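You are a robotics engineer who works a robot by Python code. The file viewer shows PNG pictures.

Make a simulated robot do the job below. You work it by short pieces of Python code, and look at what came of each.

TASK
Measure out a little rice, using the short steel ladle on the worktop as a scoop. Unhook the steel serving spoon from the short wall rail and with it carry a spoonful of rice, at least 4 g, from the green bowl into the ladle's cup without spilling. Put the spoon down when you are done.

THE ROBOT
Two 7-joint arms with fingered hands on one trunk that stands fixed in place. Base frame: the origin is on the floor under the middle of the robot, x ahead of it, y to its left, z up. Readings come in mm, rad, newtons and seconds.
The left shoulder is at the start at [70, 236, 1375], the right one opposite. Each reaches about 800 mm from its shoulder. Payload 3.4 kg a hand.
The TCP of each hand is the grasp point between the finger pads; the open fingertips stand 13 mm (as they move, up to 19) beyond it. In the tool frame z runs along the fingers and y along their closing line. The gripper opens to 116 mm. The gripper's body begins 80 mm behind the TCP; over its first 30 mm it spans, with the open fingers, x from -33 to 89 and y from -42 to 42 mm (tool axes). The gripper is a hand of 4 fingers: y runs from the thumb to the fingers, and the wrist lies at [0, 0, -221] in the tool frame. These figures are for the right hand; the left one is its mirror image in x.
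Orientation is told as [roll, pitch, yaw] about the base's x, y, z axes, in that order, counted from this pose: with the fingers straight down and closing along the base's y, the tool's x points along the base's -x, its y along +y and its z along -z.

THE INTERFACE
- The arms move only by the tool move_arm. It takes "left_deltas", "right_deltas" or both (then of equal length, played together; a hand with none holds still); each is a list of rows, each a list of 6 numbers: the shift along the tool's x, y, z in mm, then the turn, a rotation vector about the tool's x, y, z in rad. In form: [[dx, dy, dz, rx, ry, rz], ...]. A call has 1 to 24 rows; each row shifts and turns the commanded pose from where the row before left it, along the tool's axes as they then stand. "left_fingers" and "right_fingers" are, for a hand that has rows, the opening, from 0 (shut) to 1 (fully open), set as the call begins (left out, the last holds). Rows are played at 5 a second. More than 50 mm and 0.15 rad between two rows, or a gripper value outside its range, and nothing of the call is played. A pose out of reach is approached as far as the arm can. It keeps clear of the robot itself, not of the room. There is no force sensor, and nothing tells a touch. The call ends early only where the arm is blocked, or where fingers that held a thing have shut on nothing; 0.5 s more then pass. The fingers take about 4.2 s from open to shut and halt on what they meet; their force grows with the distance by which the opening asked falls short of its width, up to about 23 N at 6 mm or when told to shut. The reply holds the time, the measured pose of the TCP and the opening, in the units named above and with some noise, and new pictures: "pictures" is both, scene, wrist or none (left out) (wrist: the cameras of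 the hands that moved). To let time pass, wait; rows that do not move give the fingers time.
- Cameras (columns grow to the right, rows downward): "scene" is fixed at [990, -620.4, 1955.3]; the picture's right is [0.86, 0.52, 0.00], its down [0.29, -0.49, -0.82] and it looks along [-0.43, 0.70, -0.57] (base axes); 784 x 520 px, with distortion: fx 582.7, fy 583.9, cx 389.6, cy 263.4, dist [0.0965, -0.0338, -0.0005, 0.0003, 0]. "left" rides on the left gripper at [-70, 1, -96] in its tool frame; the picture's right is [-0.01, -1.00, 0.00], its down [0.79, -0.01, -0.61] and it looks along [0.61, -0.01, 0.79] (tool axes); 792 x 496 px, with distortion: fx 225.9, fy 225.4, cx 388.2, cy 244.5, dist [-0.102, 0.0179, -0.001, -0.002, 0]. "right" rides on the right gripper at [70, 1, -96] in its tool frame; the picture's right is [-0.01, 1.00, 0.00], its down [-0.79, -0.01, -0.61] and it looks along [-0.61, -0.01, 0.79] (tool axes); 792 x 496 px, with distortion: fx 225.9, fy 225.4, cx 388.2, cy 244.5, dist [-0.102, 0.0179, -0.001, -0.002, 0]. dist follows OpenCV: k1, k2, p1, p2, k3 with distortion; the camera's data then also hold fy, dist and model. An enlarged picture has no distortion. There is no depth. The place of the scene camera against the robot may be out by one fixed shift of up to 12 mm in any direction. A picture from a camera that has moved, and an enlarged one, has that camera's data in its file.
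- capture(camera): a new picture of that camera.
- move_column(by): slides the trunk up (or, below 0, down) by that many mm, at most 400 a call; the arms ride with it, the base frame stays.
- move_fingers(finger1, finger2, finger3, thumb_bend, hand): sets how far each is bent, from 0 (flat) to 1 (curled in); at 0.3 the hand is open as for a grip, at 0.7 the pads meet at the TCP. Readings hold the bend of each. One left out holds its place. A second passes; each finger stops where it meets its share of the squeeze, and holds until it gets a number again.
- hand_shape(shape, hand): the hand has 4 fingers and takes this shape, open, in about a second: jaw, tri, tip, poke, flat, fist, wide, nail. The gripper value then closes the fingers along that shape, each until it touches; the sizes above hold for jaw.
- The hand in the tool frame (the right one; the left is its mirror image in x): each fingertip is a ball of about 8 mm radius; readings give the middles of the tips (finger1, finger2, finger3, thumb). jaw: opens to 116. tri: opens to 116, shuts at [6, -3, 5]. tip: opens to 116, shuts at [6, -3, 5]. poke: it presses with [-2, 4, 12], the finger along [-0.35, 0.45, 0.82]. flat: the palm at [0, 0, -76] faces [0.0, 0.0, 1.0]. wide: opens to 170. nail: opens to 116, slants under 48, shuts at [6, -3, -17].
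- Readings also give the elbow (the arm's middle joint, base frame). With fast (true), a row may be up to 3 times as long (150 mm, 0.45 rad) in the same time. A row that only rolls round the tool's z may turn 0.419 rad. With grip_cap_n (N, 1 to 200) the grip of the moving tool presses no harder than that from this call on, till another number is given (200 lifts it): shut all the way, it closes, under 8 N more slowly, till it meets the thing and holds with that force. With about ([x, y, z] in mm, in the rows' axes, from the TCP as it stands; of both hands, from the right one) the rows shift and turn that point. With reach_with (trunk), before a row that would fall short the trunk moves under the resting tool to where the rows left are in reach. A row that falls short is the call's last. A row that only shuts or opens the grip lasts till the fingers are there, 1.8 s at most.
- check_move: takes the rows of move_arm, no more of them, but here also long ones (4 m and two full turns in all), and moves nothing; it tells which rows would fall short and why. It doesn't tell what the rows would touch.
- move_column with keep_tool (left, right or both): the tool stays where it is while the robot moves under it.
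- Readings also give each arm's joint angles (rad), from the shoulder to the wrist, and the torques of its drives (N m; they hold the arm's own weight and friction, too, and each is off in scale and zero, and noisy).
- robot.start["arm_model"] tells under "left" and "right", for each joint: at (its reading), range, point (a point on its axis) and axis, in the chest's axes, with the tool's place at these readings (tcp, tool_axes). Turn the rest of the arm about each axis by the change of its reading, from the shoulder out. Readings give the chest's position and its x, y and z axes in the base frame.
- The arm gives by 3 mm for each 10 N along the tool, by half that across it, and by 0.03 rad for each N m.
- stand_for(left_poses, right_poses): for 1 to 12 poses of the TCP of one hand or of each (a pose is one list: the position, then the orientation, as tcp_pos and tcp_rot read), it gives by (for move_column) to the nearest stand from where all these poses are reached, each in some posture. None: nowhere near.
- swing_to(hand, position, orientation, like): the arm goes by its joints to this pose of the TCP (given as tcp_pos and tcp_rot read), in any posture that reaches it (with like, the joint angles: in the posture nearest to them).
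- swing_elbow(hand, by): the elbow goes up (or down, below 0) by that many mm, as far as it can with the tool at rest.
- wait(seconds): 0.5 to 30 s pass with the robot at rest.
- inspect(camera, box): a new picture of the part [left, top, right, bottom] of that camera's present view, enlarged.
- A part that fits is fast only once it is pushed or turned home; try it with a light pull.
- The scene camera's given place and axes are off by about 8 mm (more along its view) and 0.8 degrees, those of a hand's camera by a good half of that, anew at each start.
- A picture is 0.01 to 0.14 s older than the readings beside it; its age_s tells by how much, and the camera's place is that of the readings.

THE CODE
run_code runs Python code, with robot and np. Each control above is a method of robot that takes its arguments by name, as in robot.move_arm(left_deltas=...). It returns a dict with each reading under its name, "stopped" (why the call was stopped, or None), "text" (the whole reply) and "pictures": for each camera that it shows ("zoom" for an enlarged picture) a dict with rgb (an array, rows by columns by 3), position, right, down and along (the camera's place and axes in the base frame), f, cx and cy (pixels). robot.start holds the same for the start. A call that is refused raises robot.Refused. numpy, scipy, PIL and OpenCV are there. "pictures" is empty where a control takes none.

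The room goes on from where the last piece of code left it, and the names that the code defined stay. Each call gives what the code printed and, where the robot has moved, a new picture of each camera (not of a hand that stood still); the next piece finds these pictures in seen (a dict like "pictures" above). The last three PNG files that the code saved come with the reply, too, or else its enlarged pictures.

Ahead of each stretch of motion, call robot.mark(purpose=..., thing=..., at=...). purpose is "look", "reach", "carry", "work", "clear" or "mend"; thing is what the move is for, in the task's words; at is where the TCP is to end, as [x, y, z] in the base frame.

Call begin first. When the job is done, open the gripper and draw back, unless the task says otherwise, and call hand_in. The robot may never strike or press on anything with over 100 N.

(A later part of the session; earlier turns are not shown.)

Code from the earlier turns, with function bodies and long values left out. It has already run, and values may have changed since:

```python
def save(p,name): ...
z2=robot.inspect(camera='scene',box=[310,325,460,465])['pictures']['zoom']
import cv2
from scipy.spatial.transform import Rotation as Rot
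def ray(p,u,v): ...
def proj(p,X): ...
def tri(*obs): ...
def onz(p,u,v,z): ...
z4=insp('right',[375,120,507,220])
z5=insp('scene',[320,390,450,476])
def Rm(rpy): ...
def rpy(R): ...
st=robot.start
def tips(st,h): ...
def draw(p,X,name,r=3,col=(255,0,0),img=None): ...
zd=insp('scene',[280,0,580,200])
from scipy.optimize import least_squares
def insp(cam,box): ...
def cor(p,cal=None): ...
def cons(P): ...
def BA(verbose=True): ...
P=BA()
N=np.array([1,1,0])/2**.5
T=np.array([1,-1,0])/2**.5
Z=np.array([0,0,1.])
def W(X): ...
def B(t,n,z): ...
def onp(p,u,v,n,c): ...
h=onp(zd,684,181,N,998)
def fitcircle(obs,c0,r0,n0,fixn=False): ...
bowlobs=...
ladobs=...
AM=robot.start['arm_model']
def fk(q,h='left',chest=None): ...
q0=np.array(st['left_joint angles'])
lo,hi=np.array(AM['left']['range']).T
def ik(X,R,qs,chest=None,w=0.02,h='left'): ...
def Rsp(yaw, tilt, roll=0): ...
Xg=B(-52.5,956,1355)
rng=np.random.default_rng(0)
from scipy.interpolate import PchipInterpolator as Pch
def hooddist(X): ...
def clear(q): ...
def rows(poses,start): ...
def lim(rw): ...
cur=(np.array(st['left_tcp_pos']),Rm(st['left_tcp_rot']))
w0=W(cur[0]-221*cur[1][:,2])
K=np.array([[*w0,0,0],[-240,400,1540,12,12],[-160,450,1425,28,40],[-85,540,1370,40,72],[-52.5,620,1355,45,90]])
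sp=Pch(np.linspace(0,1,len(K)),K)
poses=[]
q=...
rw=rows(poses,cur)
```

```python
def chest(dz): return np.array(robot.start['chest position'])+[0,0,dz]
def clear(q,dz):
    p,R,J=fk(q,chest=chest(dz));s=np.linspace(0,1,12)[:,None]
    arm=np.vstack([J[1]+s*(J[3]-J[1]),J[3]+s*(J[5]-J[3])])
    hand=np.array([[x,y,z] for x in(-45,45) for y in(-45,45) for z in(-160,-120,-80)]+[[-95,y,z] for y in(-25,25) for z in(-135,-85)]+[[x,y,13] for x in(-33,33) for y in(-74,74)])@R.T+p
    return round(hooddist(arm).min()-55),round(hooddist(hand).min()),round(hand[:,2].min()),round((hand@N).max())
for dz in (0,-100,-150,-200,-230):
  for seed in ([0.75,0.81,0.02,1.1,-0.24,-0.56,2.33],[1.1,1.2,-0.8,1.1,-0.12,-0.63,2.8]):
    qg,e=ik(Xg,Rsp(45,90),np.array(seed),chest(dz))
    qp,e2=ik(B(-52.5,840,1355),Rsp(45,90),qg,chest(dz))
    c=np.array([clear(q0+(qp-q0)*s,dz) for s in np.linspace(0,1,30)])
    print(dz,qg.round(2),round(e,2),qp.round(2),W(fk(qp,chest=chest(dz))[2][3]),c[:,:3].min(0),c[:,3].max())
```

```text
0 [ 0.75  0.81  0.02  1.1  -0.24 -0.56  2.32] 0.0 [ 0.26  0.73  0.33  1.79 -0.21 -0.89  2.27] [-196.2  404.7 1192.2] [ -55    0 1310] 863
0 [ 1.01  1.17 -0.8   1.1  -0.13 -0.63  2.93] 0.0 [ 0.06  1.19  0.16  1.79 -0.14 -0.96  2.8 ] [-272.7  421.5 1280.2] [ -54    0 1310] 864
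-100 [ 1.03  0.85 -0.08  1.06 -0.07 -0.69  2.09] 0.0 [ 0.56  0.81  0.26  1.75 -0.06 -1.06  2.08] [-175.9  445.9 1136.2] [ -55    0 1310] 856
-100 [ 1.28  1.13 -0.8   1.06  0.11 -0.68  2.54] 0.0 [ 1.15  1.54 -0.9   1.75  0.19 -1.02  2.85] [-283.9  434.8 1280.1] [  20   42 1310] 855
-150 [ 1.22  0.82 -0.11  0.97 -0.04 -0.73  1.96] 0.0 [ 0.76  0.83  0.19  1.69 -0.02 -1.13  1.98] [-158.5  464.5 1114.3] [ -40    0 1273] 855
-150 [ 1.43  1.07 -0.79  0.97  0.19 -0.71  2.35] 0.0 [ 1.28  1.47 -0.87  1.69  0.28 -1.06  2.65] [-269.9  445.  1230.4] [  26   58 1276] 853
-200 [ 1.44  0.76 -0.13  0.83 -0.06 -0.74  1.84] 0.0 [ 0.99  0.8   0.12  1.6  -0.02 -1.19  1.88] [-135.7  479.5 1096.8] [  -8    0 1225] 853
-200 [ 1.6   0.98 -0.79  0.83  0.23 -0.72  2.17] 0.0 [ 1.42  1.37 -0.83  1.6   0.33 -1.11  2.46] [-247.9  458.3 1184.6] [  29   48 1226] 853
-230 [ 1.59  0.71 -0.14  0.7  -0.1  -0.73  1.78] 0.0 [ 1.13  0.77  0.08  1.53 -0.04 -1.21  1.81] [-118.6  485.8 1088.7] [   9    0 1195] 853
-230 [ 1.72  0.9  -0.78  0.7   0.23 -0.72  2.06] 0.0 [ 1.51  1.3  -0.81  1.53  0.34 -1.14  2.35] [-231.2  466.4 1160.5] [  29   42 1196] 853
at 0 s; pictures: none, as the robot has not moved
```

```python
for dz in (-200,-230):
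  for seed in ([1.3,1.2,-0.5,1.6,.2,-1.15,2.3],[1.42,1.37,-0.83,1.6,0.33,-1.11,2.46]):
   for nn in (800,840):
    qp,e2=ik(B(-45,nn,1350),Rsp(45,90),np.array(seed),chest(dz))
    c=np.array([clear(q0+(qp-q0)*s,dz) for s in np.linspace(0,1,13)])
    print(dz,nn,qp.round(2),c[:,0],c[:,1])
dz=-210
qp,e2=ik(B(-45,820,1350),Rsp(45,90),np.array(seed),chest(dz))
for s in np.linspace(0,1,7):
    p,R,J=fk(q0+(qp-q0)*s,chest=chest(dz));print(W(p),W(J[5]),W(J[3]))
q=qp
for nm,p,R in [('grasp',Xg,Rsp(45,90)),('out',B(-52,880,1375),Rsp(45,90)),('mid',B(30,760,1250),Rsp(40,75)),('scoop0',np.array([565,340,1060.]),Rsp(28,55)),('scoop1',np.array([555,335,1000.]),Rsp(28,35)),('level',np.array([570,340,1020.]),Rsp(28,12)),('lad',np.array([610,135,965.]),Rsp(20,15)),('pour',np.array([540,108,1060.]),Rsp(20,62)),('down',np.array([590,235,910.]),Rsp(20,0))]:
    q,e=ik(p,R,q,chest(dz));print(nm,q.round(2),round(e,2),fk(q,chest=chest(dz))[2][[3,5]].round())
```

```text
-200 800 [ 1.14  1.4  -0.53  1.79  0.32 -1.23  2.48] [ 61  62  60  56  48  37  23  23  39  68 101 135 168] [128 126 118 110 104  98  72  50  41  66 101 122 140]
-200 840 [ 1.17  1.28 -0.51  1.6   0.26 -1.14  2.39] [ 61  57  50  42  30  14   1  10  37  69 102 135 168] [128 121 109  95  83  73  46  19  23  63  99 120 140]
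-200 800 [ 1.4   1.45 -0.83  1.79  0.35 -1.21  2.54] [ 61  68  72  71  66  57  49  48  57  77 106 136 168] [128 124 121 124 131 132 115  84  72  91 115 132 140]
-200 840 [ 1.41  1.36 -0.83  1.6   0.31 -1.11  2.48] [ 61  63  63  59  50  39  31  34  51  79 107 137 168] [128 119 110 108 111 107  86  55  60  89 116 132 140]
-230 800 [ 1.23  1.3  -0.49  1.72  0.3  -1.28  2.34] [ 80  76  70  63  54  42  29  27  41  69 101 135 168] [157 152 140 125 110  96  64  50  28  52  92 116 140]
-230 840 [ 1.29  1.2  -0.51  1.53  0.25 -1.17  2.27] [ 80  71  62  50  37  21   8  14  39  70 103 135 168] [157 148 131 112  92  74  41  23  25  53  92 116 140]
-230 800 [ 1.47  1.37 -0.8   1.72  0.36 -1.25  2.43] [ 80  81  82  80  74  64  53  48  55  75 105 136 168] [157 149 139 133 130 127 108  83  63  79 107 126 140]
-230 840 [ 1.5   1.29 -0.81  1.53  0.33 -1.14  2.37] [ 80  76  72  67  58  45  33  33  49  77 107 137 168] [157 144 130 118 110 104  85  54  53  78 109 127 140]
[-296.5  403.8 1229.6] [-296.1  403.5 1451. ] [ -26.9  433.2 1311.1]
[-405.7  300.8 1333. ] [-269.9  380.3 1488.7] [ -58.7  459.2 1283.5]
[-373.8  224.8 1524.3] [-217.3  381.2 1517.2] [ -93.5  476.3 1255.3]
[-206.8  272.4 1687.4] [-151.3  410.6 1523.6] [-130.8  484.5 1228.5]
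[ -18.9  456.8 1708.1] [ -89.2  464.9 1498.3] [-170.   483.9 1205. ]
[  52.1  683.6 1565.4] [ -48.9  532.9 1438.6] [-210.5  474.5 1186.8]
[ -45.  820. 1350.] [ -45.1  598.6 1350.1] [-250.8  456.6 1175.6]
grasp [ 1.69  0.97 -0.9   0.79  0.27 -0.72  2.18] 0.0 [[ 240.  449. 1204.]
 [ 482.  557. 1355.]]
out [ 1.6   1.21 -0.89  1.31  0.33 -1.01  2.3 ] 0.0 [[ 189.  483. 1188.]
 [ 429.  503. 1375.]]
mid [ 1.44  1.37 -0.97  1.91  0.51 -1.42  2.62] 0.0 [[ 149.  499. 1172.]
 [ 395.  379. 1307.]]
scoop0 [ 1.23  1.16 -1.12  2.11  0.58 -1.55  2.9 ] 0.0 [[ 201.  475. 1133.]
 [ 405.  255. 1187.]]
scoop1 [ 1.2   1.1  -1.09  1.94  0.89 -1.57  2.79] 0.0 [[ 213.  468. 1126.]
 [ 443.  275. 1181.]]
level [ 1.35  0.88 -1.02  1.45  1.19 -1.8   2.5 ] 0.0 [[ 264.  430. 1138.]
 [ 529.  318. 1237.]]
lad [ 1.35  0.38 -1.17  1.26  1.03 -1.69  2.69] 0.0 [[ 331.  312. 1118.]
 [ 556.  115. 1179.]]
pour [ 1.19  0.45 -1.23  2.07  0.19 -1.97  3.  ] 0.0 [[ 314.  331. 1080.]
 [ 356.   41. 1164.]]
down [ 1.09  0.43 -0.77  1.12  0.9  -1.84  2.33] 0.0 [[ 309.  333. 1067.]
 [ 590.  235. 1131.]]
at 0 s; pictures: none, as the robot has not moved
```

```python
dz=-210
cur=(np.array(st['left_tcp_pos'])+[0,0,dz],Rm(st['left_tcp_rot']))
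def appr(cur,n=15):
    w0=W(cur[0]-221*cur[1][:,2])
    K=np.array([[*w0,0,0],[-235,500,1395,30,50],[-120,570,1360,45,82],[-52.5,600,1355,45,90]])
    sp=Pch([0,.45,.8,1],K);poses=[]
    for s in np.linspace(0,1,n+1)[1:]:
        k=sp(s);R=Rsp(k[3],k[4]);poses.append((B(*k[:3])+221*R[:,2],R))
    return poses
poses=appr(cur)
q=q0.copy()
for p,R in poses:
    q,e=ik(p,R,q,chest(dz));print(W(p),q.round(2),round(e,2),W(fk(q,chest=chest(dz))[2][3]),clear(q,dz))
print(lim(rows(poses,cur)))
```

```text
[-273.8  444.  1221.8] [2.12 0.19 0.81 1.89 0.92 2.01 2.42] 0.0 [ -13.4  420.  1321. ] (61, 137, 1204, 523)
[-253.   484.  1219.6] [2.14 0.12 0.88 1.9  1.06 2.01 2.64] 0.0 [  -2.8  409.8 1326.5] (58, 137, 1198, 555)
[-234.9  524.5 1221.2] [2.13 0.09 0.93 1.9  1.24 2.   2.83] 0.0 [   5.6  407.  1323.7] (57, 137, 1196, 592)
[-219.8  564.4 1226.1] [2.12 0.06 0.99 1.91 1.4  1.95 3.  ] 0.0 [  14.6  403.  1321.3] (59, 132, 1198, 628)
[-207.4  602.6 1233.9] [2.12 0.03 1.05 1.96 1.57 1.87 3.  ] 2.24 [  19.8  398.3 1322.2] (78, 130, 1193, 657)
[-197.4  638.5 1244.1] [ 2.4  -0.12  1.3   2.02  1.57  1.5   3.  ] 3.57 [  14.7  342.  1373.5] (99, 131, 1192, 688)
[-189.2  671.6 1256.1] [ 2.71 -0.17  1.6   2.05  1.57  1.07  3.  ] 3.72 [ -20.3  285.9 1414.9] (111, 129, 1201, 716)
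[-180.1  702.9 1270.1] [ 2.97 -0.13  1.88  2.03  1.58  0.67  3.  ] 2.97 [ -70.1  250.7 1435.5] (109, 121, 1220, 741)
[-169.3  731.1 1285.7] [ 2.97 -0.11  1.98  1.97  1.7   0.52  3.  ] 1.76 [ -71.8  256.1 1435.1] (101, 108, 1242, 763)
[-156.3  754.9 1301.6] [ 2.97 -0.08  2.07  1.89  1.79  0.38  3.  ] 0.41 [ -74.4  261.9 1434.6] (95, 93, 1264, 781)
[-140.1  773.9 1316.6] [ 2.84 -0.13  2.05  1.85  2.05  0.39  2.91] 0.0 [ -41.5  276.8 1424.3] (105, 87, 1282, 795)
[-120.   788.8 1329.2] [ 2.71 -0.18  2.02  1.81  2.26  0.42  2.85] 0.0 [ -10.4  289.5 1409.8] (121, 91, 1295, 806)
[ -97.7  801.1 1339.7] [ 2.61 -0.21  2.    1.77  2.41  0.43  2.82] 0.0 [  11.1  298.3 1396.3] (132, 100, 1301, 817)
[ -75.2  811.7 1348.4] [ 2.53 -0.24  1.98  1.72  2.52  0.43  2.81] 0.0 [  28.7  305.1 1383. ] (146, 114, 1306, 826)
[ -52.5  821.  1355. ] [ 2.47 -0.26  1.97  1.67  2.59  0.4   2.81] 0.0 [  41.9  310.2 1371.3] (159, 131, 1310, 834)
(np.float64(45.5), np.float64(0.169))
at 0 s; pictures: none, as the robot has not moved
```

```python
JOB=[(Xg,Rsp(45,90)),(B(-52,880,1375),Rsp(45,90)),(np.array([565,340,1060.]),Rsp(25,55)),(np.array([570,340,1020.]),Rsp(25,12)),(np.array([610,135,965.]),Rsp(15,15)),(np.array([540,108,1060.]),Rsp(15,60))]
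r=robot.check_move(left_deltas=rows(poses+JOB,cur));print(r.keys());print(r['text'])
```

```text
dict_keys(['stopped', 'text', 'left hand would fall short', 'left fingertips at the last pose, as now bent (base frame)', 'pictures'])
left hand would fall short: row 5, 6, 7, 8, 9, 10, 11, 12, 13, 14, 15, 16, 17, 18, 19, 20, 21 (row 5: joint 6, 7 at its end (1 is at the shoulder); short by 35.0 mm and 0.122 rad; another posture of the arm reaches the last pose; with reach_with the robot looks for a place from which the rows are in reach)
left fingertips at the last pose, as now bent (base frame): [[535.0, 173.0, 1284.0], [517.0, 168.0, 1252.0], [551.0, 41.0, 1252.0], [569.0, 46.0, 1284.0]]
at 0 s; pictures: scene
```

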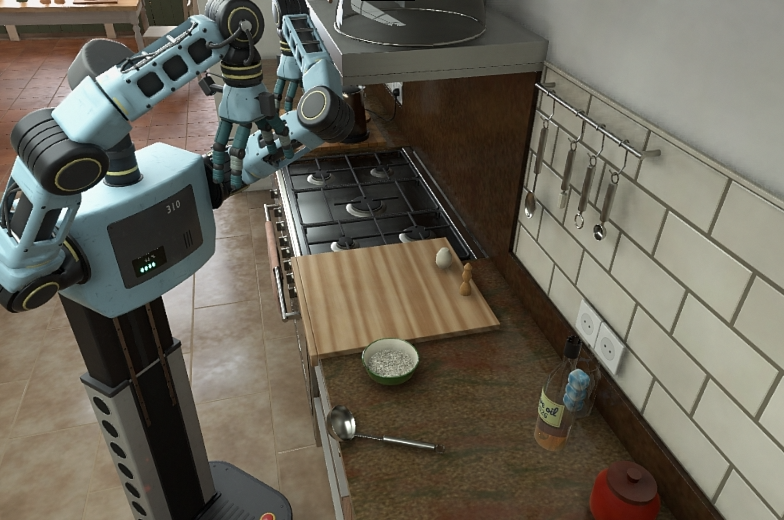

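```python
from scipy.optimize import minimize
_ax=np.array(AM['left']['axis']);_ax/=np.linalg.norm(_ax,axis=1)[:,None];_pt=np.array(AM['left']['point']);_at=np.array(AM['left']['at'])
def fkb(Q,dz):
    n=len(Q);R=np.tile(np.eye(3),(n,1,1));p=np.zeros((n,3));J=[]
    for i in range(7):
        J.append(R@_pt[i]+p);Ri=Rot.from_rotvec(np.outer(Q[:,i]-_at[i],_ax[i])).as_matrix()
        p=p+np.einsum('nij,nj->ni',R,_pt[i]-Ri@_pt[i]);R=R@Ri
    c=chest(dz)
    return R@np.array(AM['left']['tcp'])+p+c,R@np.array(AM['left']['tool_axes']).T,np.stack(J,1)+c
HP=np.array([[x,y,z] for x in(-45,45) for y in(-45,45) for z in(-160,-80)]+[[-95,y,z] for y in(-25,25) for z in(-135,-85)]+[[x,y,13] for x in(-33,33) for y in(-74,74)])
def seg(qa,qb,dz,n=16):
    s=np.linspace(0,1,n)[:,None];p,R,J=fkb(qa+(qb-qa)*s,dz)
    d=p[-1]-p[0];u=np.clip((p-p[0])@d/(d@d+1e-9),0,1);dev=np.linalg.norm(p-p[0]-u[:,None]*d,axis=1).max()
    H=np.einsum('nij,kj->nki',R,HP)+p[:,None]
    A=J[:,3,None]+np.linspace(0,1,5)[None,:,None]*(J[:,5]-J[:,3])[:,None]
    cl=min(hooddist(H).min(),hooddist(A).min()-55)
    rot=Rot.from_matrix(np.einsum('nji,njk->nik',R[:-1],R[1:])).magnitude().sum()
    return dict(dev=dev,L=np.linalg.norm(np.diff(p,axis=0),axis=1).sum(),rot=rot,cl=cl,sink=min(p[0,2],p[-1,2])-p[:,2].min(),ymin=H[...,1].min(),zmin=H[...,2].min(),nmax=(H@N).max(),zmax=p[:,2].max())
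for dz in (-210,-260):
    qp,_=ik(B(-45,810,1350),Rsp(45,90),np.array([1.2,1.1,-0.4,1.6,0.2,-1.15,2.2]),chest(dz))
    def cost(qm):
        c=0
        for a in (seg(q0,qm,dz),seg(qm,qp,dz)):
            c+=a['L']+100*a['rot']+10*max(0,a['dev']-150)+20*max(0,65-a['cl'])+10*max(0,a['sink']-30)+10*max(0,200-a['ymin'])+10*max(0,a['nmax']-870)
        return c+100*(np.linalg.norm(qm-q0)+np.linalg.norm(qm-qp))
    for k in range(3):
        s=minimize(cost,np.clip((q0+qp)/2+rng.normal(0,.4,7),lo+.1,hi-.1),method='Powell',bounds=list(zip(lo+.1,hi-.1)),options=dict(maxfev=1500))
        s=minimize(cost,s.x,method='Nelder-Mead',bounds=list(zip(lo+.1,hi-.1)),options=dict(maxfev=1200,adaptive=True))
        p,R,J=fk(s.x,chest=chest(dz))
        print(dz,round(s.fun),s.x.round(2),W(p),W(R[:,2]),W(J[3]));
        for a in (seg(q0,s.x,dz),seg(s.x,qp,dz)): print('   ',{k:round(float(v),1) for k,v in a.items()})
```

```text
-210 2091 [0.17 0.31 1.06 2.41 0.15 0.15 2.32] [-210.9  512.  1407.5] [-0.1  0.2  1. ] [-153.4  333.1  920.1]
    {'dev': 140.1, 'L': 451.6, 'rot': 3.3, 'cl': 60.4, 'sink': 8.2, 'ymin': 409.6, 'zmin': 1193.6, 'nmax': 581.2, 'zmax': 1427.5}
    {'dev': 149.6, 'L': 509.5, 'rot': 1.8, 'cl': 65.8, 'sink': 0.0, 'ymin': 382.6, 'zmin': 1238.7, 'nmax': 822.7, 'zmax': 1461.6}
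-210 2107 [0.17 0.26 1.16 2.17 0.2  0.6  2.26] [-276.6  515.4 1353. ] [-0.2  0.   1. ] [-145.3  323.4  914.7]
    {'dev': 90.0, 'L': 312.0, 'rot': 3.1, 'cl': 55.8, 'sink': 10.1, 'ymin': 421.1, 'zmin': 1186.0, 'nmax': 577.4, 'zmax': 1362.0}
    {'dev': 150.0, 'L': 570.1, 'rot': 2.1, 'cl': 65.0, 'sink': 0.0, 'ymin': 407.3, 'zmin': 1186.0, 'nmax': 825.3, 'zmax': 1466.9}
-210 2239 [-0.24  0.66  1.15  1.67  0.32  1.91  2.  ] [-248.5  432.4 1241.8] [ 0.3 -0.7  0.6] [-274.6  325.3  969.6]
    {'dev': 19.7, 'L': 99.2, 'rot': 2.7, 'cl': 47.4, 'sink': 19.1, 'ymin': 413.3, 'zmin': 1088.6, 'nmax': 583.2, 'zmax': 1243.7}
    {'dev': 133.6, 'L': 632.9, 'rot': 2.6, 'cl': 73.4, 'sink': 0.0, 'ymin': 417.2, 'zmin': 1089.9, 'nmax': 845.5, 'zmax': 1443.8}
-260 1770 [0.26 0.77 0.8  1.3  0.36 1.51 2.07] [-246.3  600.9 1262.2] [ 0.  -0.4  0.9] [-214.6  408.9  945.9]
    {'dev': 69.7, 'L': 286.2, 'rot': 2.8, 'cl': 78.1, 'sink': 0.0, 'ymin': 421.1, 'zmin': 1093.2, 'nmax': 719.7, 'zmax': 1284.3}
    {'dev': 74.1, 'L': 452.9, 'rot': 2.2, 'cl': 94.4, 'sink': 0.0, 'ymin': 459.1, 'zmin': 1093.2, 'nmax': 870.0, 'zmax': 1421.0}
-260 1780 [0.57 0.73 0.65 1.2  0.35 1.4  2.14] [-235.3  643.4 1297.3] [-0.2 -0.3  0.9] [-167.2  442.6  967.8]
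    {'dev': 92.1, 'L': 361.1, 'rot': 2.8, 'cl': 70.4, 'sink': 0.0, 'ymin': 421.1, 'zmin': 1132.7, 'nmax': 756.8, 'zmax': 1324.1}
    {'dev': 103.9, 'L': 436.5, 'rot': 2.2, 'cl': 68.2, 'sink': 0.0, 'ymin': 459.1, 'zmin': 1132.7, 'nmax': 868.9, 'zmax': 1450.9}
-260 1788 [0.26 0.88 0.79 1.2  0.43 1.89 1.97] [-264.   544.1 1235.8] [ 0.  -0.7  0.7] [-231.8  417.7  968.3]
    {'dev': 39.3, 'L': 184.4, 'rot': 2.5, 'cl': 77.1, 'sink': 0.0, 'ymin': 421.1, 'zmin': 1072.2, 'nmax': 695.9, 'zmax': 1244.7}
    {'dev': 103.7, 'L': 532.5, 'rot': 2.5, 'cl': 67.4, 'sink': 0.0, 'ymin': 459.1, 'zmin': 1072.2, 'nmax': 869.3, 'zmax': 1440.3}
at 0 s; pictures: none, as the robot has not moved
```

```python
def boxd(X,a,b): return np.linalg.norm(np.maximum(np.maximum(np.array(a)-X,X-np.array(b)),0),axis=-1)
def topd(X): return np.hypot(np.maximum(300-X@N,0),np.maximum(X[...,2]-915,0))
def seg(qa,qb,dz,n=16):
    s=np.linspace(0,1,n)[:,None];p,R,J=fkb(qa+(qb-qa)*s,dz)
    d=p[-1]-p[0];u=np.clip((p-p[0])@d/(d@d+1e-9),0,1);dev=np.linalg.norm(p-p[0]-u[:,None]*d,axis=1).max()
    H=np.einsum('nij,kj->nki',R,HP)+p[:,None]
    A=J[:,3,None]+np.linspace(0,1,5)[None,:,None]*(J[:,5]-J[:,3])[:,None]
    cl=min(hooddist(H[1:]).min(),hooddist(A[1:]).min()-55)
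    rot=Rot.from_matrix(np.einsum('nji,njk->nik',R[:-1],R[1:])).magnitude().sum()
    body=min(boxd(H,[-120,-240,1150+dz],[170,240,1700+dz]).min(),boxd(A,[-120,-180,1150+dz],[170,180,1700+dz]).min()-55)
    return dict(dev=dev,L=np.linalg.norm(np.diff(p,axis=0),axis=1).sum(),rot=rot,cl=cl,sink=min(p[0,2],p[-1,2])-p[:,2].min(),ymin=H[...,1].min(),top=min(topd(H).min(),topd(A).min()-60),body=body,nmax=(H@N).max(),zmax=p[:,2].max())
best={}
for dz in (-100,-150,-190,-230):
    qp,_=ik(B(-45,810,1350),Rsp(45,90),np.array([1.2,1.3,-0.6,1.6,0.3,-1.15,2.4]),chest(dz))
    def cost(qm):
        c=0
        for a in (seg(q0,qm,dz),seg(qm,qp,dz)):
            c+=a['L']+100*a['rot']+10*max(0,a['dev']-150)+20*max(0,65-a['cl'])+10*max(0,a['sink']-30)+10*max(0,200-a['ymin'])+10*max(0,a['nmax']-870)+20*max(0,75-a['top'])+20*max(0,50-a['body'])
        return c+100*(np.linalg.norm(qm-q0)+np.linalg.norm(qm-qp))
    ss=[]
    for k in range(3):
        s=minimize(cost,np.clip(np.array([.8,1.1,.3,1.6,.4,1.4,2.2])+rng.normal(0,.3,7),lo+.1,hi-.1),method='Nelder-Mead',bounds=list(zip(lo+.1,hi-.1)),options=dict(maxfev=1200,adaptive=True));ss.append(s)
    s=min(ss,key=lambda s:s.fun);best[dz]=(s.x,qp)
    p,R,J=fk(s.x,chest=chest(dz))
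    print(dz,round(s.fun),s.x.round(2),qp.round(2),W(p),W(R[:,2]),W(J[3]));
    for a in (seg(q0,s.x,dz),seg(s.x,qp,dz)): print('   ',{k:round(float(v),1) for k,v in a.items()})
```

```text
-100 4426 [-0.02  1.1   0.54  1.14  0.42  1.5   2.87] [ 1.03  1.6  -0.81  1.89  0.19 -1.1   2.91] [-156.3  669.6 1407.1] [ 0.5 -0.2  0.9] [-277.9  409.8 1165.8]
    {'dev': 121.4, 'L': 446.7, 'rot': 3.5, 'cl': -55.0, 'sink': 0.0, 'ymin': 421.1, 'top': 173.6, 'body': 131.5, 'nmax': 752.4, 'zmax': 1485.3}
    {'dev': 145.9, 'L': 441.6, 'rot': 2.1, 'cl': 69.3, 'sink': 0.0, 'ymin': 423.0, 'top': 191.6, 'body': 251.4, 'nmax': 870.0, 'zmax': 1451.4}
-150 3323 [-0.76  0.99  1.53  2.   -0.11  0.88  2.31] [ 1.08  1.52 -0.68  1.83  0.28 -1.14  2.7 ] [ -56.5  518.9 1445.5] [ 0.9 -0.1  0.5] [-349.3  330.2 1134.7]
    {'dev': 150.0, 'L': 568.4, 'rot': 3.6, 'cl': 12.6, 'sink': 20.0, 'ymin': 345.5, 'top': 76.0, 'body': 116.6, 'nmax': 579.7, 'zmax': 1486.2}
    {'dev': 139.3, 'L': 443.5, 'rot': 2.0, 'cl': 76.6, 'sink': 0.0, 'ymin': 345.5, 'top': 152.6, 'body': 159.1, 'nmax': 828.4, 'zmax': 1479.4}
-190 2633 [-0.11  1.06  1.16  2.   -0.04  1.    2.22] [ 1.16  1.41 -0.59  1.76  0.31 -1.19  2.52] [ -70.9  424.4 1466.6] [ 0.7 -0.5  0.6] [-294.6  394.6 1075.9]
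    {'dev': 149.9, 'L': 529.6, 'rot': 3.1, 'cl': 42.9, 'sink': 13.2, 'ymin': 292.8, 'top': 75.0, 'body': 70.4, 'nmax': 539.7, 'zmax': 1474.3}
    {'dev': 149.3, 'L': 537.5, 'rot': 2.3, 'cl': 65.4, 'sink': 0.0, 'ymin': 292.8, 'top': 101.7, 'body': 98.7, 'nmax': 827.2, 'zmax': 1536.2}
-230 2115 [0.16 1.22 0.47 1.9  0.49 1.27 2.  ] [ 1.29  1.3  -0.56  1.67  0.31 -1.24  2.35] [ -28.9  425.4 1402.2] [ 0.3 -0.7  0.6] [-273.9  428.7 1069.8]
    {'dev': 149.5, 'L': 526.3, 'rot': 2.9, 'cl': 65.0, 'sink': 1.8, 'ymin': 254.2, 'top': 75.0, 'body': 56.8, 'nmax': 583.4, 'zmax': 1428.0}
    {'dev': 150.0, 'L': 528.6, 'rot': 2.4, 'cl': 138.9, 'sink': 0.0, 'ymin': 254.1, 'top': 95.7, 'body': 78.0, 'nmax': 835.6, 'zmax': 1456.7}
at 0 s; pictures: none, as the robot has not moved
```

```python
best2={}
for dz in (-200,-240):
    qp,_=ik(B(-45,810,1350),Rsp(45,90),np.array([1.2,1.1,-0.4,1.6,0.3,-1.15,2.3]),chest(dz))
    def cost(qm):
        c=0
        for a in (seg(q0,qm,dz),seg(qm,qp,dz)):
            c+=a['L']+50*a['rot']+10*max(0,a['dev']-150)+20*max(0,70-a['cl'])+10*max(0,a['sink']-30)+10*max(0,200-a['ymin'])+10*max(0,a['nmax']-870)+20*max(0,85-a['top'])+20*max(0,50-a['body'])
        return c+30*(np.linalg.norm(qm-q0)+np.linalg.norm(qm-qp))
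    ss=[]
    for sd in ([1.3,.1,1,1.7,2.3,.8,-.5],[1.,.2,1,1.7,2.7,1.8,-1],[1.5,.1,1,1.5,1,.2,1],[1.2,.4,.6,1.5,0,0,2],[1.2,.6,.3,1.3,-1.5,1.,2]):
        s=minimize(cost,np.clip(sd,lo+.1,hi-.1),method='Nelder-Mead',bounds=list(zip(lo+.1,hi-.1)),options=dict(maxfev=1300,adaptive=True,initial_simplex=np.clip(np.vstack([sd,sd+.3*np.eye(7)]),lo+.1,hi-.1)));ss.append(s)
        p,R,J=fk(s.x,chest=chest(dz))
        print(dz,round(s.fun),s.x.round(2),qp.round(2),W(p),W(R[:,2]),W(J[3]));
        for a in (seg(q0,s.x,dz),seg(s.x,qp,dz)): print('   ',{k:round(float(v),1) for k,v in a.items()})
    best2[dz]=(min(ss,key=lambda s:s.fun).x,qp)
```

```text
-200 1916 [0.09 1.11 0.95 1.98 0.16 1.04 1.89] [ 1.04  1.33 -0.39  1.74  0.27 -1.22  2.41] [ -78.9  391.9 1476.6] [ 0.5 -0.6  0.6] [-278.6  415.9 1078.2]
    {'dev': 150.0, 'L': 524.1, 'rot': 2.8, 'cl': 49.3, 'sink': 9.3, 'ymin': 273.7, 'top': 85.0, 'body': 50.0, 'nmax': 529.3, 'zmax': 1480.4}
    {'dev': 143.5, 'L': 557.0, 'rot': 2.4, 'cl': 70.0, 'sink': 0.0, 'ymin': 273.7, 'top': 104.1, 'body': 74.2, 'nmax': 828.0, 'zmax': 1541.7}
-200 2220 [-0.72  1.45  0.88  1.72  2.49  1.78  2.11] [ 1.04  1.33 -0.39  1.74  0.27 -1.22  2.41] [-270.9  727.6 1316.1] [-0.8  0.4  0.5] [-305.3  415.6 1156.4]
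    {'dev': 150.0, 'L': 519.3, 'rot': 2.7, 'cl': 41.8, 'sink': 23.8, 'ymin': 421.1, 'top': 85.0, 'body': 131.5, 'nmax': 806.6, 'zmax': 1357.3}
    {'dev': 149.4, 'L': 608.7, 'rot': 3.2, 'cl': 70.0, 'sink': 0.0, 'ymin': 381.1, 'top': 164.6, 'body': 253.2, 'nmax': 846.3, 'zmax': 1435.2}
-200 3178 [ 0.53  0.97  1.83  2.39  0.54 -1.58  1.57] [ 1.04  1.33 -0.39  1.74  0.27 -1.22  2.41] [-472.1  422.2 1375.5] [-0.5  0.7  0.4] [-244.6  430.3 1059.8]
    {'dev': 150.0, 'L': 536.4, 'rot': 3.9, 'cl': 64.0, 'sink': 28.1, 'ymin': 421.1, 'top': 85.0, 'body': 131.5, 'nmax': 492.3, 'zmax': 1424.1}
    {'dev': 142.0, 'L': 671.5, 'rot': 1.1, 'cl': 0.0, 'sink': 0.0, 'ymin': 448.5, 'top': 85.8, 'body': 197.9, 'nmax': 822.7, 'zmax': 1504.5}
-200 2755 [ 1.02  0.23  0.59  1.42 -0.38  1.08  2.33] [ 1.04  1.33 -0.39  1.74  0.27 -1.22  2.41] [ -40.   614.1 1462.6] [-0.1 -0.3  1. ] [  -3.2  438.5 1059. ]
    {'dev': 144.7, 'L': 543.7, 'rot': 2.9, 'cl': 0.0, 'sink': 0.0, 'ymin': 386.1, 'top': 85.0, 'body': 131.5, 'nmax': 718.8, 'zmax': 1489.5}
    {'dev': 140.4, 'L': 423.2, 'rot': 2.1, 'cl': 70.0, 'sink': 0.0, 'ymin': 386.1, 'top': 85.0, 'body': 136.3, 'nmax': 836.6, 'zmax': 1561.1}
-200 2482 [ 1.04  0.05  0.63  1.87 -0.88  1.01  2.25] [ 1.04  1.33 -0.39  1.74  0.27 -1.22  2.41] [ -22.5  489.4 1503.6] [ 0.1 -0.4  0.9] [  37.3  412.6 1059.1]
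    {'dev': 150.0, 'L': 542.6, 'rot': 2.8, 'cl': 20.3, 'sink': 0.0, 'ymin': 279.9, 'top': 85.0, 'body': 50.0, 'nmax': 602.2, 'zmax': 1511.2}
    {'dev': 146.7, 'L': 537.7, 'rot': 2.2, 'cl': 70.0, 'sink': 0.0, 'ymin': 281.3, 'top': 85.0, 'body': 116.3, 'nmax': 824.6, 'zmax': 1596.6}
-240 1573 [ 0.48  1.23  1.64  0.81  1.66 -1.2   1.98] [ 1.22  1.2  -0.4   1.65  0.25 -1.28  2.24] [-474.5  735.2 1319.8] [0.3 0.7 0.7] [-285.   426.1 1078.2]
    {'dev': 150.0, 'L': 622.1, 'rot': 3.6, 'cl': 70.6, 'sink': 3.0, 'ymin': 421.1, 'top': 85.0, 'body': 131.5, 'nmax': 821.9, 'zmax': 1321.4}
    {'dev': 59.0, 'L': 457.6, 'rot': 2.2, 'cl': 71.8, 'sink': 0.0, 'ymin': 459.1, 'top': 104.1, 'body': 248.4, 'nmax': 870.0, 'zmax': 1351.9}
-240 2561 [-0.11  1.5   0.59  1.46  2.76  1.34  2.47] [ 1.22  1.2  -0.4   1.65  0.25 -1.28  2.24] [-315.3  806.  1331.5] [-0.7  0.6  0.3] [-293.4  427.1 1130. ]
    {'dev': 153.1, 'L': 563.0, 'rot': 2.6, 'cl': 67.4, 'sink': 2.2, 'ymin': 421.1, 'top': 83.1, 'body': 131.5, 'nmax': 871.9, 'zmax': 1357.8}
    {'dev': 104.1, 'L': 553.0, 'rot': 3.3, 'cl': 33.1, 'sink': 0.0, 'ymin': 447.0, 'top': 128.1, 'body': 248.4, 'nmax': 875.5, 'zmax': 1448.3}
-240 2904 [ 1.09  0.72  1.15  1.4   1.3  -0.38  1.66] [ 1.22  1.2  -0.4   1.65  0.25 -1.28  2.24] [-437.7  748.6 1382.1] [-0.4  0.5  0.7] [-135.4  480.1 1058.9]
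    {'dev': 150.0, 'L': 553.1, 'rot': 3.0, 'cl': 70.0, 'sink': 0.8, 'ymin': 421.1, 'top': 85.0, 'body': 131.5, 'nmax': 822.2, 'zmax': 1389.0}
    {'dev': 150.0, 'L': 543.9, 'rot': 2.1, 'cl': 0.0, 'sink': 0.0, 'ymin': 459.1, 'top': 85.0, 'body': 210.8, 'nmax': 830.1, 'zmax': 1510.5}
-240 1880 [ 1.21 -0.3   0.84  1.66 -0.57  0.63  2.63] [ 1.22  1.2  -0.4   1.65  0.25 -1.28  2.24] [ -52.1  659.  1415.5] [-0.5  0.2  0.9] [ 108.5  356.  1060.3]
    {'dev': 150.0, 'L': 567.2, 'rot': 2.9, 'cl': 47.1, 'sink': 0.0, 'ymin': 372.0, 'top': 86.1, 'body': 103.6, 'nmax': 740.1, 'zmax': 1450.3}
    {'dev': 150.0, 'L': 450.4, 'rot': 2.1, 'cl': 70.0, 'sink': 0.0, 'ymin': 372.0, 'top': 86.1, 'body': 103.6, 'nmax': 824.3, 'zmax': 1556.2}
-240 1862 [ 1.19 -0.12  0.49  1.93 -0.8   0.7   1.98] [ 1.22  1.2  -0.4   1.65  0.25 -1.28  2.24] [ -48.2  449.7 1526.5] [-0.2 -0.3  0.9] [  82.9  390.2 1059.1]
    {'dev': 150.0, 'L': 554.1, 'rot': 2.8, 'cl': 52.0, 'sink': 0.0, 'ymin': 270.5, 'top': 85.1, 'body': 50.0, 'nmax': 552.2, 'zmax': 1527.6}
    {'dev': 150.0, 'L': 549.7, 'rot': 2.1, 'cl': 70.0, 'sink': 0.0, 'ymin': 270.5, 'top': 85.1, 'body': 97.6, 'nmax': 822.6, 'zmax': 1593.3}
at 0 s; pictures: none, as the robot has not moved
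```

```python
import time
_Km=[np.array([[0,-a[2],a[1]],[a[2],0,-a[0]],[-a[1],a[0],0]]) for a in _ax]
def fkb(Q,dz):
    n=len(Q);R=np.tile(np.eye(3),(n,1,1));p=np.zeros((n,3));J=[]
    for i in range(7):
        J.append(R@_pt[i]+p);a=(Q[:,i]-_at[i])[:,None,None];Ri=np.eye(3)+np.sin(a)*_Km[i]+(1-np.cos(a))*(_Km[i]@_Km[i])
        p=p+np.einsum('nij,nj->ni',R,_pt[i]-Ri@_pt[i]);R=R@Ri
    c=chest(dz)
    return R@np.array(AM['left']['tcp'])+p+c,R@np.array(AM['left']['tool_axes']).T,np.stack(J,1)+c
def segv(QA,QB,dz,first=False,n=12):
    m=len(QA);s=np.linspace(0,1,n);Q=QA[:,None]+(QB-QA)[:,None]*s[None,:,None]
    p,R,J=fkb(Q.reshape(-1,7),dz);H=(R@HP.T).transpose(0,2,1)+p[:,None]
    A=J[:,3,None]+np.linspace(0,1,5)[None,:,None]*(J[:,5]-J[:,3])[:,None]
    f=lambda x:x.reshape(m,n,-1).min(2)
    cl=np.minimum(f(hooddist(H)),f(hooddist(A))-55)
    need=np.minimum(75,cl[:,:1]+200*s) if first else 75
    top=np.minimum(f(topd(H)),f(topd(A))-60).min(1)
    body=np.minimum(f(boxd(H,[-120,-240,900],[170,290,1700+dz])),f(boxd(A,[-120,-170,900],[150,170,1700+dz]))-55).min(1)
    p=p.reshape(m,n,3);R=R.reshape(m,n,3,3);d=p[:,-1:]-p[:,:1];u=np.clip(((p-p[:,:1])*d).sum(2)/((d*d).sum(2)+1e-9),0,1)
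    dev=np.linalg.norm(p-p[:,:1]-u[...,None]*d,axis=2).max(1);L=np.linalg.norm(np.diff(p,axis=1),axis=2).sum(1)
    rot=np.arccos(np.clip(((R[:,1:]*R[:,:-1]).sum((2,3))-1)/2,-1,1)).sum(1)
    sink=np.minimum(p[:,0,2],p[:,-1,2])-p[...,2].min(1);r=lambda x:np.maximum(x,0)
    pen=10*r(dev-160)+20*r(need-cl).max(1)+10*r(sink-30)+10*r(200-f(H[...,1]).min(1))+10*r(-f(-H@N).min(1)-870)+20*r(100-top)+20*r(40-body)
    return L+100*rot+60*np.linalg.norm(QB-QA,axis=1)+pen,dict(dev=dev,L=L,rot=rot,cl=cl,top=top,body=body,sink=sink,pen=pen)
dz=0
QP=[ik(B(-45,820,1350),Rsp(45,90),np.array(s),chest(dz))[0] for s in ([0.26,0.73,0.33,1.79,-0.21,-0.89,2.27],)]
qp=QP[0];print(qp.round(2))
def de(k,it=220,m=120):
    l=np.tile(lo+.1,k);h=np.tile(hi-.1,k)
    def cost(X):
        Qs=[np.tile(q0,(len(X),1))]+[X[:,7*i:7*i+7] for i in range(k)]+[np.tile(qp,(len(X),1))]
        return sum(segv(Qs[i],Qs[i+1],dz,i==0)[0] for i in range(k+1))
    mu=np.concatenate([q0+(qp-q0)*(i+1)/(k+1) for i in range(k)])+rng.normal(0,.5,7*k);C=np.eye(7*k)*.6
    for _ in range(it):
        X=np.clip(rng.multivariate_normal(mu,C,m),l,h);c=cost(X);E=X[np.argsort(c)[:m//6]]
        C=.7*C+.3*(E-mu).T@(E-mu)/len(E)+1e-6*np.eye(7*k);mu=E.mean(0)
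    return c.min(),E[0]
t0=time.time();RES=[]
for k in (1,1,1,1,2,2,2):
    c,x=de(k,70 if k==1 else 130);RES.append((c,x));Qs=[q0]+list(x.reshape(-1,7))+[qp]
    print(k,round(c),round(time.time()-t0))
    for i in range(k+1):
        a=segv(Qs[i][None],Qs[i+1][None],dz,i==0)[1];p,R,J=fk(Qs[i+1],chest=chest(dz))
        print('   ',Qs[i+1].round(2),W(p),W(R[:,2]),{k:v[0].round(1).tolist() if k!='cl' else v[0][::2].round().tolist() for k,v in a.items()})
```

```text
[ 0.21  0.7   0.34  1.87 -0.24 -0.93  2.28]
1 3133 2
    [ 0.63 -0.3   0.34  2.07  0.37  0.95  2.13] [ -74.6  519.8 1553.9] [-0.7  0.1  0.7] {'dev': 76.7, 'L': 335.6, 'rot': 2.5, 'cl': [14.0, 0.0, 14.0, 3.0, 0.0, 36.0], 'top': 204.4, 'body': 43.7, 'sink': 0.0, 'pen': 1500.0}
    [ 0.21  0.7   0.34  1.87 -0.24 -0.93  2.28] [ -45.  820. 1350.] [-0.  1. -0.] {'dev': 159.8, 'L': 533.5, 'rot': 2.6, 'cl': [75.0, 124.0, 141.0, 158.0, 160.0, 150.0], 'top': 170.1, 'body': 40.9, 'sink': 0.0, 'pen': 0.0}
1 3133 3
    [ 0.63 -0.3   0.35  2.07  0.4   0.92  2.13] [ -77.1  526.6 1553.4] [-0.7  0.1  0.7] {'dev': 77.7, 'L': 337.8, 'rot': 2.5, 'cl': [14.0, 0.0, 13.0, 1.0, 0.0, 36.0], 'top': 204.7, 'body': 43.9, 'sink': 0.0, 'pen': 1500.0}
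    [ 0.21  0.7   0.34  1.87 -0.24 -0.93  2.28] [ -45.  820. 1350.] [-0.  1. -0.] {'dev': 159.9, 'L': 530.1, 'rot': 2.6, 'cl': [75.0, 123.0, 140.0, 157.0, 159.0, 149.0], 'top': 170.1, 'body': 41.0, 'sink': 0.0, 'pen': 0.0}
1 2740 5
    [ 0.82 -0.3   0.22  2.39  0.25  0.1   1.81] [ -55.   447.3 1703.7] [-0.4  0.2  0.9] {'dev': 135.7, 'L': 495.6, 'rot': 2.9, 'cl': [14.0, 25.0, 33.0, 55.0, 47.0, 34.0], 'top': 243.1, 'body': 40.1, 'sink': 0.0, 'pen': 843.6}
    [ 0.21  0.7   0.34  1.87 -0.24 -0.93  2.28] [ -45.  820. 1350.] [-0.  1. -0.] {'dev': 156.8, 'L': 636.5, 'rot': 2.1, 'cl': [81.0, 122.0, 150.0, 165.0, 164.0, 150.0], 'top': 181.3, 'body': 45.6, 'sink': 0.0, 'pen': 0.0}
1 2746 6
    [ 0.8  -0.3   0.23  2.41  0.25  0.08  1.81] [ -52.2  449.7 1699.2] [-0.3  0.2  0.9] {'dev': 137.6, 'L': 498.6, 'rot': 3.0, 'cl': [14.0, 25.0, 33.0, 55.0, 45.0, 35.0], 'top': 238.0, 'body': 39.8, 'sink': 0.0, 'pen': 851.6}
    [ 0.21  0.7   0.34  1.87 -0.24 -0.93  2.28] [ -45.  820. 1350.] [-0.  1. -0.] {'dev': 155.2, 'L': 630.1, 'rot': 2.1, 'cl': [83.0, 123.0, 150.0, 166.0, 164.0, 150.0], 'top': 180.1, 'body': 45.2, 'sink': 0.0, 'pen': 0.0}
2 2414 11
    [ 0.77 -0.   -0.07  2.27  0.8   1.91  1.29] [-126.2  405.4 1448.4] [-1.   0.1 -0.2] {'dev': 38.1, 'L': 193.2, 'rot': 1.7, 'cl': [14.0, 18.0, 36.0, 46.0, 37.0, 59.0], 'top': 225.5, 'body': 40.0, 'sink': 0.0, 'pen': 775.8}
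    [-0.37  0.17  0.79  1.99  0.31  1.18  1.74] [-160.3  536.8 1387.7] [0.1 0.1 1. ] {'dev': 17.0, 'L': 161.8, 'rot': 2.2, 'cl': [86.0, 79.0, 76.0, 76.0, 86.0, 108.0], 'top': 134.8, 'body': 40.1, 'sink': 0.0, 'pen': 0.0}
    [ 0.21  0.7   0.34  1.87 -0.24 -0.93  2.28] [ -45.  820. 1350.] [-0.  1. -0.] {'dev': 66.9, 'L': 369.1, 'rot': 1.6, 'cl': [112.0, 99.0, 125.0, 152.0, 157.0, 148.0], 'top': 151.2, 'body': 77.8, 'sink': 0.5, 'pen': 0.0}
2 2556 15
    [ 0.42  0.06 -0.13  2.35  0.84  1.53  1.69] [-105.2  424.3 1488.9] [-0.9  0.2  0.4] {'dev': 51.0, 'L': 234.3, 'rot': 2.2, 'cl': [14.0, 11.0, 33.0, 35.0, 29.0, 59.0], 'top': 164.1, 'body': 40.2, 'sink': 0.0, 'pen': 915.3}
    [0.12 0.29 0.6  1.71 0.31 0.56 2.  ] [ -72.7  735.8 1394.1] [0.1 0.6 0.8] {'dev': 83.6, 'L': 386.1, 'rot': 1.8, 'cl': [92.0, 78.0, 82.0, 92.0, 99.0, 113.0], 'top': 148.7, 'body': 40.2, 'sink': 0.0, 'pen': 0.0}
    [ 0.21  0.7   0.34  1.87 -0.24 -0.93  2.28] [ -45.  820. 1350.] [-0.  1. -0.] {'dev': 58.1, 'L': 178.2, 'rot': 1.3, 'cl': [132.0, 143.0, 143.0, 150.0, 148.0, 143.0], 'top': 149.3, 'body': 103.8, 'sink': 0.0, 'pen': 0.0}
2 2951 18
    [ 0.77 -0.3   0.33  1.96  0.72  1.42  2.  ] [-109.5  524.4 1471.9] [-1.   0.1  0.1] {'dev': 49.6, 'L': 253.8, 'rot': 2.0, 'cl': [14.0, 0.0, 0.0, 0.0, 0.0, 41.0], 'top': 231.7, 'body': 69.9, 'sink': 0.0, 'pen': 1500.0}
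    [0.18 0.19 0.7  1.7  0.   0.58 2.18] [ -84.2  731.8 1388.8] [0.1 0.6 0.8] {'dev': 48.5, 'L': 256.7, 'rot': 1.9, 'cl': [77.0, 77.0, 77.0, 79.0, 92.0, 116.0], 'top': 145.4, 'body': 40.2, 'sink': 0.0, 'pen': 0.0}
    [ 0.21  0.7   0.34  1.87 -0.24 -0.93  2.28] [ -45.  820. 1350.] [-0.  1. -0.] {'dev': 40.0, 'L': 152.8, 'rot': 1.2, 'cl': [131.0, 130.0, 130.0, 131.0, 137.0, 138.0], 'top': 145.4, 'body': 81.8, 'sink': 0.0, 'pen': 0.0}
at 0 s; pictures: none, as the robot has not moved
```

```python
RES={}
for dz in (-130,-170):
  qp=ik(B(-45,820,1350),Rsp(45,90),np.array([0.8,1.0,-0.1,1.75,0.1,-1.15,2.2]),chest(dz))[0]
  for k in (1,2):
    rr=sorted([de(k,70 if k==1 else 130) for _ in range(3)],key=lambda a:a[0]);c,x=rr[0];RES[dz,k]=(x,qp);Qs=[q0]+list(x.reshape(-1,7))+[qp]
    print(dz,k,[round(a[0]) for a in rr])
    for i in range(k+1):
        a=segv(Qs[i][None],Qs[i+1][None],dz,i==0)[1];p,R,J=fk(Qs[i+1],chest=chest(dz))
        print('   ',Qs[i+1].round(2),W(p),W(R[:,2]),{k:v[0].round(1).tolist() if k!='cl' else v[0][::2].round().tolist() for k,v in a.items()})
```

```text
-130 1 [2830, 2848, 2851]
    [ 1.02 -0.21  0.26  2.32  0.37 -0.12  1.78] [ -48.2  444.4 1628. ] [-0.2  0.2  1. ] {'dev': 159.0, 'L': 569.4, 'rot': 3.0, 'cl': [40.0, 35.0, 31.0, 61.0, 47.0, 32.0], 'top': 154.8, 'body': 40.3, 'sink': 0.0, 'pen': 876.0}
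    [ 0.55  1.02  0.14  1.81  0.03 -1.16  2.26] [ -45.  820. 1350.] [-0.  1. -0.] {'dev': 159.8, 'L': 604.5, 'rot': 2.2, 'cl': [91.0, 118.0, 146.0, 167.0, 170.0, 154.0], 'top': 116.2, 'body': 56.4, 'sink': 0.0, 'pen': 0.0}
-130 2 [2071, 3625, 3626]
    [ 2.56 -0.02  0.75  2.41  1.41  1.54  1.56] [-333.3  446.6 1294.8] [-0.1  0.9 -0.5] {'dev': 9.3, 'L': 63.2, 'rot': 1.1, 'cl': [40.0, 71.0, 92.0, 115.0, 138.0, 157.0], 'top': 304.3, 'body': 40.2, 'sink': 3.0, 'pen': 89.8}
    [ 0.96 -0.3   1.6   2.08  1.67 -1.12  1.37] [-169.1  652.7 1284.3] [-0.   0.6  0.8] {'dev': 157.6, 'L': 516.4, 'rot': 3.3, 'cl': [163.0, 128.0, 76.0, 81.0, 76.0, 127.0], 'top': 116.3, 'body': 40.2, 'sink': 0.0, 'pen': 0.0}
    [ 0.55  1.02  0.14  1.81  0.03 -1.16  2.26] [ -45.  820. 1350.] [-0.  1. -0.] {'dev': 77.3, 'L': 299.7, 'rot': 2.2, 'cl': [183.0, 107.0, 100.0, 75.0, 86.0, 115.0], 'top': 100.0, 'body': 87.1, 'sink': 0.0, 'pen': 1.0}
-170 1 [2677, 2678, 3829]
    [ 1.79 -0.29  0.25  1.98 -0.08 -0.26  2.26] [-139.7  324.1 1751.7] [-0.4  0.   0.9] {'dev': 160.0, 'L': 642.7, 'rot': 2.8, 'cl': [49.0, 51.0, 60.0, 79.0, 110.0, 114.0], 'top': 317.8, 'body': 40.0, 'sink': 0.0, 'pen': 490.1}
    [ 0.75  1.07  0.02  1.75  0.1  -1.21  2.22] [ -45.  820. 1350.] [-0.  1. -0.] {'dev': 160.3, 'L': 749.9, 'rot': 2.4, 'cl': [103.0, 86.0, 84.0, 108.0, 123.0, 133.0], 'top': 146.4, 'body': 44.8, 'sink': 0.0, 'pen': 2.8}
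-170 2 [2006, 2140, 2373]
    [ 2.12 -0.28  0.69  2.41  1.14  1.35  1.76] [-304.3  434.2 1268.9] [-0.4  0.6 -0.7] {'dev': 3.8, 'L': 32.7, 'rot': 0.9, 'cl': [49.0, 69.0, 89.0, 110.0, 131.0, 151.0], 'top': 290.1, 'body': 44.3, 'sink': 3.2, 'pen': 169.4}
    [ 1.11 -0.3   1.42  1.95  1.42 -0.88  1.62] [-122.2  724.2 1296.6] [-0.1  0.7  0.8] {'dev': 159.7, 'L': 523.7, 'rot': 2.6, 'cl': [160.0, 102.0, 75.0, 76.0, 80.0, 124.0], 'top': 116.7, 'body': 44.3, 'sink': 0.0, 'pen': 0.0}
    [ 0.75  1.07  0.02  1.75  0.1  -1.21  2.22] [ -45.  820. 1350.] [-0.  1. -0.] {'dev': 110.3, 'L': 315.1, 'rot': 2.4, 'cl': [171.0, 91.0, 103.0, 75.0, 89.0, 120.0], 'top': 100.0, 'body': 110.5, 'sink': 0.0, 'pen': 0.0}
at 0 s; pictures: none, as the robot has not moved
```

```python
for dz in (-210,-240,-265):
  qp=ik(B(-45,820,1350),Rsp(45,90),np.array([1.3,1.25,-0.55,1.65,0.3,-1.2,2.3]),chest(dz))[0]
  print(dz,'lift pose',ik(B(-52,957,1372),Rsp(45,90),qp,chest(dz)))
  rr=sorted([de(1,70) for _ in range(7)],key=lambda a:a[0]);print([round(a[0]) for a in rr]);RES[dz]=(rr,qp)
  for c,x in (rr[0],rr[3]):
    Qs=[q0,x,qp]
    for i in range(2):
        a=segv(Qs[i][None],Qs[i+1][None],dz,i==0)[1];p,R,J=fk(Qs[i+1],chest=chest(dz))
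        print('   ',Qs[i+1].round(2),W(p),W(R[:,2]),{k:v[0].round(1).tolist() if k!='cl' else v[0][::2].round().tolist() for k,v in a.items()})
```

```text
-210 lift pose (array([ 1.68734507,  0.88099646, -0.69338249,  0.7036448 ,  0.18865137,
       -0.71686087,  2.03446615]), np.float64(0.00010438920452684028))
[2349, 2349, 2349, 2349, 2776, 2779, 2791]
    [0.04 1.31 0.8  1.75 0.48 1.5  1.79] [-112.5  402.  1443.5] [ 0.3 -0.8  0.5] {'dev': 123.5, 'L': 446.2, 'rot': 2.6, 'cl': [67.0, 52.0, 75.0, 95.0, 94.0, 62.0], 'top': 100.0, 'body': 40.3, 'sink': 7.1, 'pen': 456.1}
    [ 1.22  1.33 -0.56  1.68  0.3  -1.2   2.41] [ -45.  820. 1350.] [-0.  1. -0.] {'dev': 157.2, 'L': 579.2, 'rot': 2.7, 'cl': [75.0, 77.0, 95.0, 114.0, 134.0, 141.0], 'top': 141.7, 'body': 40.3, 'sink': 0.0, 'pen': 0.0}
    [0.04 1.31 0.8  1.74 0.47 1.53 1.78] [-113.8  400.5 1438.5] [ 0.3 -0.9  0.4] {'dev': 121.0, 'L': 438.2, 'rot': 2.6, 'cl': [67.0, 52.0, 75.0, 96.0, 95.0, 65.0], 'top': 100.2, 'body': 40.5, 'sink': 7.1, 'pen': 458.8}
    [ 1.22  1.33 -0.56  1.68  0.3  -1.2   2.41] [ -45.  820. 1350.] [-0.  1. -0.] {'dev': 159.2, 'L': 583.0, 'rot': 2.7, 'cl': [76.0, 78.0, 96.0, 114.0, 134.0, 141.0], 'top': 142.1, 'body': 40.5, 'sink': 0.0, 'pen': 0.0}
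-240 lift pose (array([ 1.84474606,  0.78004342, -0.69229261,  0.50278284,  0.1672404 ,
       -0.67349977,  1.92945046]), np.float64(0.00018919670634799424))
[1882, 1883, 1883, 1883, 2275, 2276, 2472]
    [0.08 1.54 0.68 1.58 0.65 1.91 1.62] [-144.9  387.3 1401.4] [ 0.1 -1.   0.2] {'dev': 106.4, 'L': 388.5, 'rot': 2.3, 'cl': [87.0, 75.0, 90.0, 101.0, 101.0, 89.0], 'top': 100.0, 'body': 41.9, 'sink': 5.6, 'pen': 0.0}
    [ 1.33  1.24 -0.55  1.6   0.29 -1.23  2.28] [ -45.  820. 1350.] [-0.  1. -0.] {'dev': 157.8, 'L': 600.6, 'rot': 3.0, 'cl': [84.0, 80.0, 83.0, 102.0, 119.0, 135.0], 'top': 143.8, 'body': 41.9, 'sink': 0.0, 'pen': 0.0}
    [0.08 1.55 0.67 1.59 0.67 1.91 1.61] [-144.5  387.9 1402.5] [ 0.1 -1.   0.2] {'dev': 106.9, 'L': 390.3, 'rot': 2.3, 'cl': [87.0, 75.0, 90.0, 101.0, 101.0, 89.0], 'top': 100.1, 'body': 41.6, 'sink': 5.6, 'pen': 0.3}
    [ 1.33  1.24 -0.55  1.6   0.29 -1.23  2.28] [ -45.  820. 1350.] [-0.  1. -0.] {'dev': 157.0, 'L': 599.2, 'rot': 3.0, 'cl': [84.0, 79.0, 84.0, 103.0, 120.0, 135.0], 'top': 143.9, 'body': 41.6, 'sink': 0.0, 'pen': 0.0}
-265 lift pose (array([ 2.0242293 ,  0.64019753, -0.53669501,  0.19891665, -0.00462126,
       -0.56107027,  1.81154421]), np.float64(0.36163455824893426))
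[1777, 1778, 1778, 1778, 1779, 2083, 2086]
    [0.37 1.61 0.27 1.23 0.41 1.91 1.57] [-118.6  486.6 1364.3] [ 0.5 -0.8  0.3] {'dev': 121.4, 'L': 417.2, 'rot': 2.6, 'cl': [105.0, 76.0, 82.0, 105.0, 115.0, 97.0], 'top': 100.0, 'body': 98.1, 'sink': 0.0, 'pen': 0.0}
    [ 1.43  1.17 -0.56  1.53  0.28 -1.25  2.2 ] [ -45.  820. 1350.] [-0.  1. -0.] {'dev': 113.2, 'L': 467.1, 'rot': 2.7, 'cl': [94.0, 75.0, 84.0, 90.0, 98.0, 132.0], 'top': 125.0, 'body': 150.3, 'sink': 0.0, 'pen': 0.0}
    [0.38 1.6  0.27 1.21 0.38 1.9  1.56] [-118.1  489.8 1363.3] [ 0.5 -0.8  0.3] {'dev': 122.2, 'L': 419.1, 'rot': 2.6, 'cl': [105.0, 76.0, 83.0, 106.0, 115.0, 96.0], 'top': 100.0, 'body': 99.1, 'sink': 0.0, 'pen': 0.5}
    [ 1.43  1.17 -0.56  1.53  0.28 -1.25  2.2 ] [ -45.  820. 1350.] [-0.  1. -0.] {'dev': 113.5, 'L': 465.0, 'rot': 2.7, 'cl': [95.0, 76.0, 83.0, 88.0, 96.0, 131.0], 'top': 125.0, 'body': 150.5, 'sink': 0.0, 'pen': 0.0}
at 0 s; pictures: none, as the robot has not moved
```

```python
def show(r,h='left'):
    global st
    st=r;print(r['time'],'stopped',r['stopped'],'tcp',r[h+'_tcp_pos'],W(r[h+'_tcp_pos']),r[h+'_tcp_rot'],'gap',r[h+'_finger_gap'],'\n q',r[h+'_joint angles'],'elbow',r[h+'_elbow'],'chest',r['chest position'],'\n tq',r[h+'_joint torques'])
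qm=RES[-240][0][0][1]*.7+RES[-265][0][0][1]*.3;qp=RES[-240][1]
for a,b in((q0,qm),(qm,qp)):
    s=np.linspace(0,1,21)[:,None];p=fkb(a+(b-a)*s,-240)[0];print(np.linalg.norm(p-p[0]-(p[-1]-p[0])*s,axis=1).max(),segv(a[None],b[None],-240)[1])
robot.mark(purpose='reach',thing='steel serving spoon',at=[float(a) for a in B(-45,820,1350).round()])
r=robot.move_column(by=-240);show(r)
```

```text
134.14548297972743 {'dev': array([108.3830521]), 'L': array([392.74519499]), 'rot': array([2.35353011]), 'cl': array([[ 86.58512398,  72.13458439,  68.04181041,  72.03776065,
         80.28247467,  87.94969208,  93.95983514,  98.36041452,
        101.66443582,  95.54737235,  80.32890961,  82.71382014]]), 'top': array([107.55963607]), 'body': array([63.0063138]), 'sink': array([1.45492554]), 'pen': array([139.16379176])}
159.24884289500952 {'dev': array([147.53005136]), 'L': array([562.56344217]), 'rot': array([2.9111439]), 'cl': array([[ 82.71382014,  73.0834224 ,  67.53444481,  80.16486758,
         85.09778218,  94.2108503 , 104.3593809 , 110.58026223,
        119.19040224, 123.1481084 , 134.44897522, 138.92091179]]), 'top': array([146.2261357]), 'body': array([68.9676477]), 'sink': array([0.]), 'pen': array([149.31110377])}
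3.4 stopped None tcp [76.0, 498.8, 1199.2] [-299.   406.4 1199.2] [0.001, 0.005, 0.001] gap 115.9 
 q [2.079, 0.267, 0.71, 1.887, 0.819, 1.984, 2.171] elbow [289.8, 326.8, 1282.5] chest [1.6, 2.3, 1135.8] 
 tq [4.02, -3.02, -3.96, -2.52, 0.06, -0.08, -0.04]
at 3 s; pictures: scene, right, left
```

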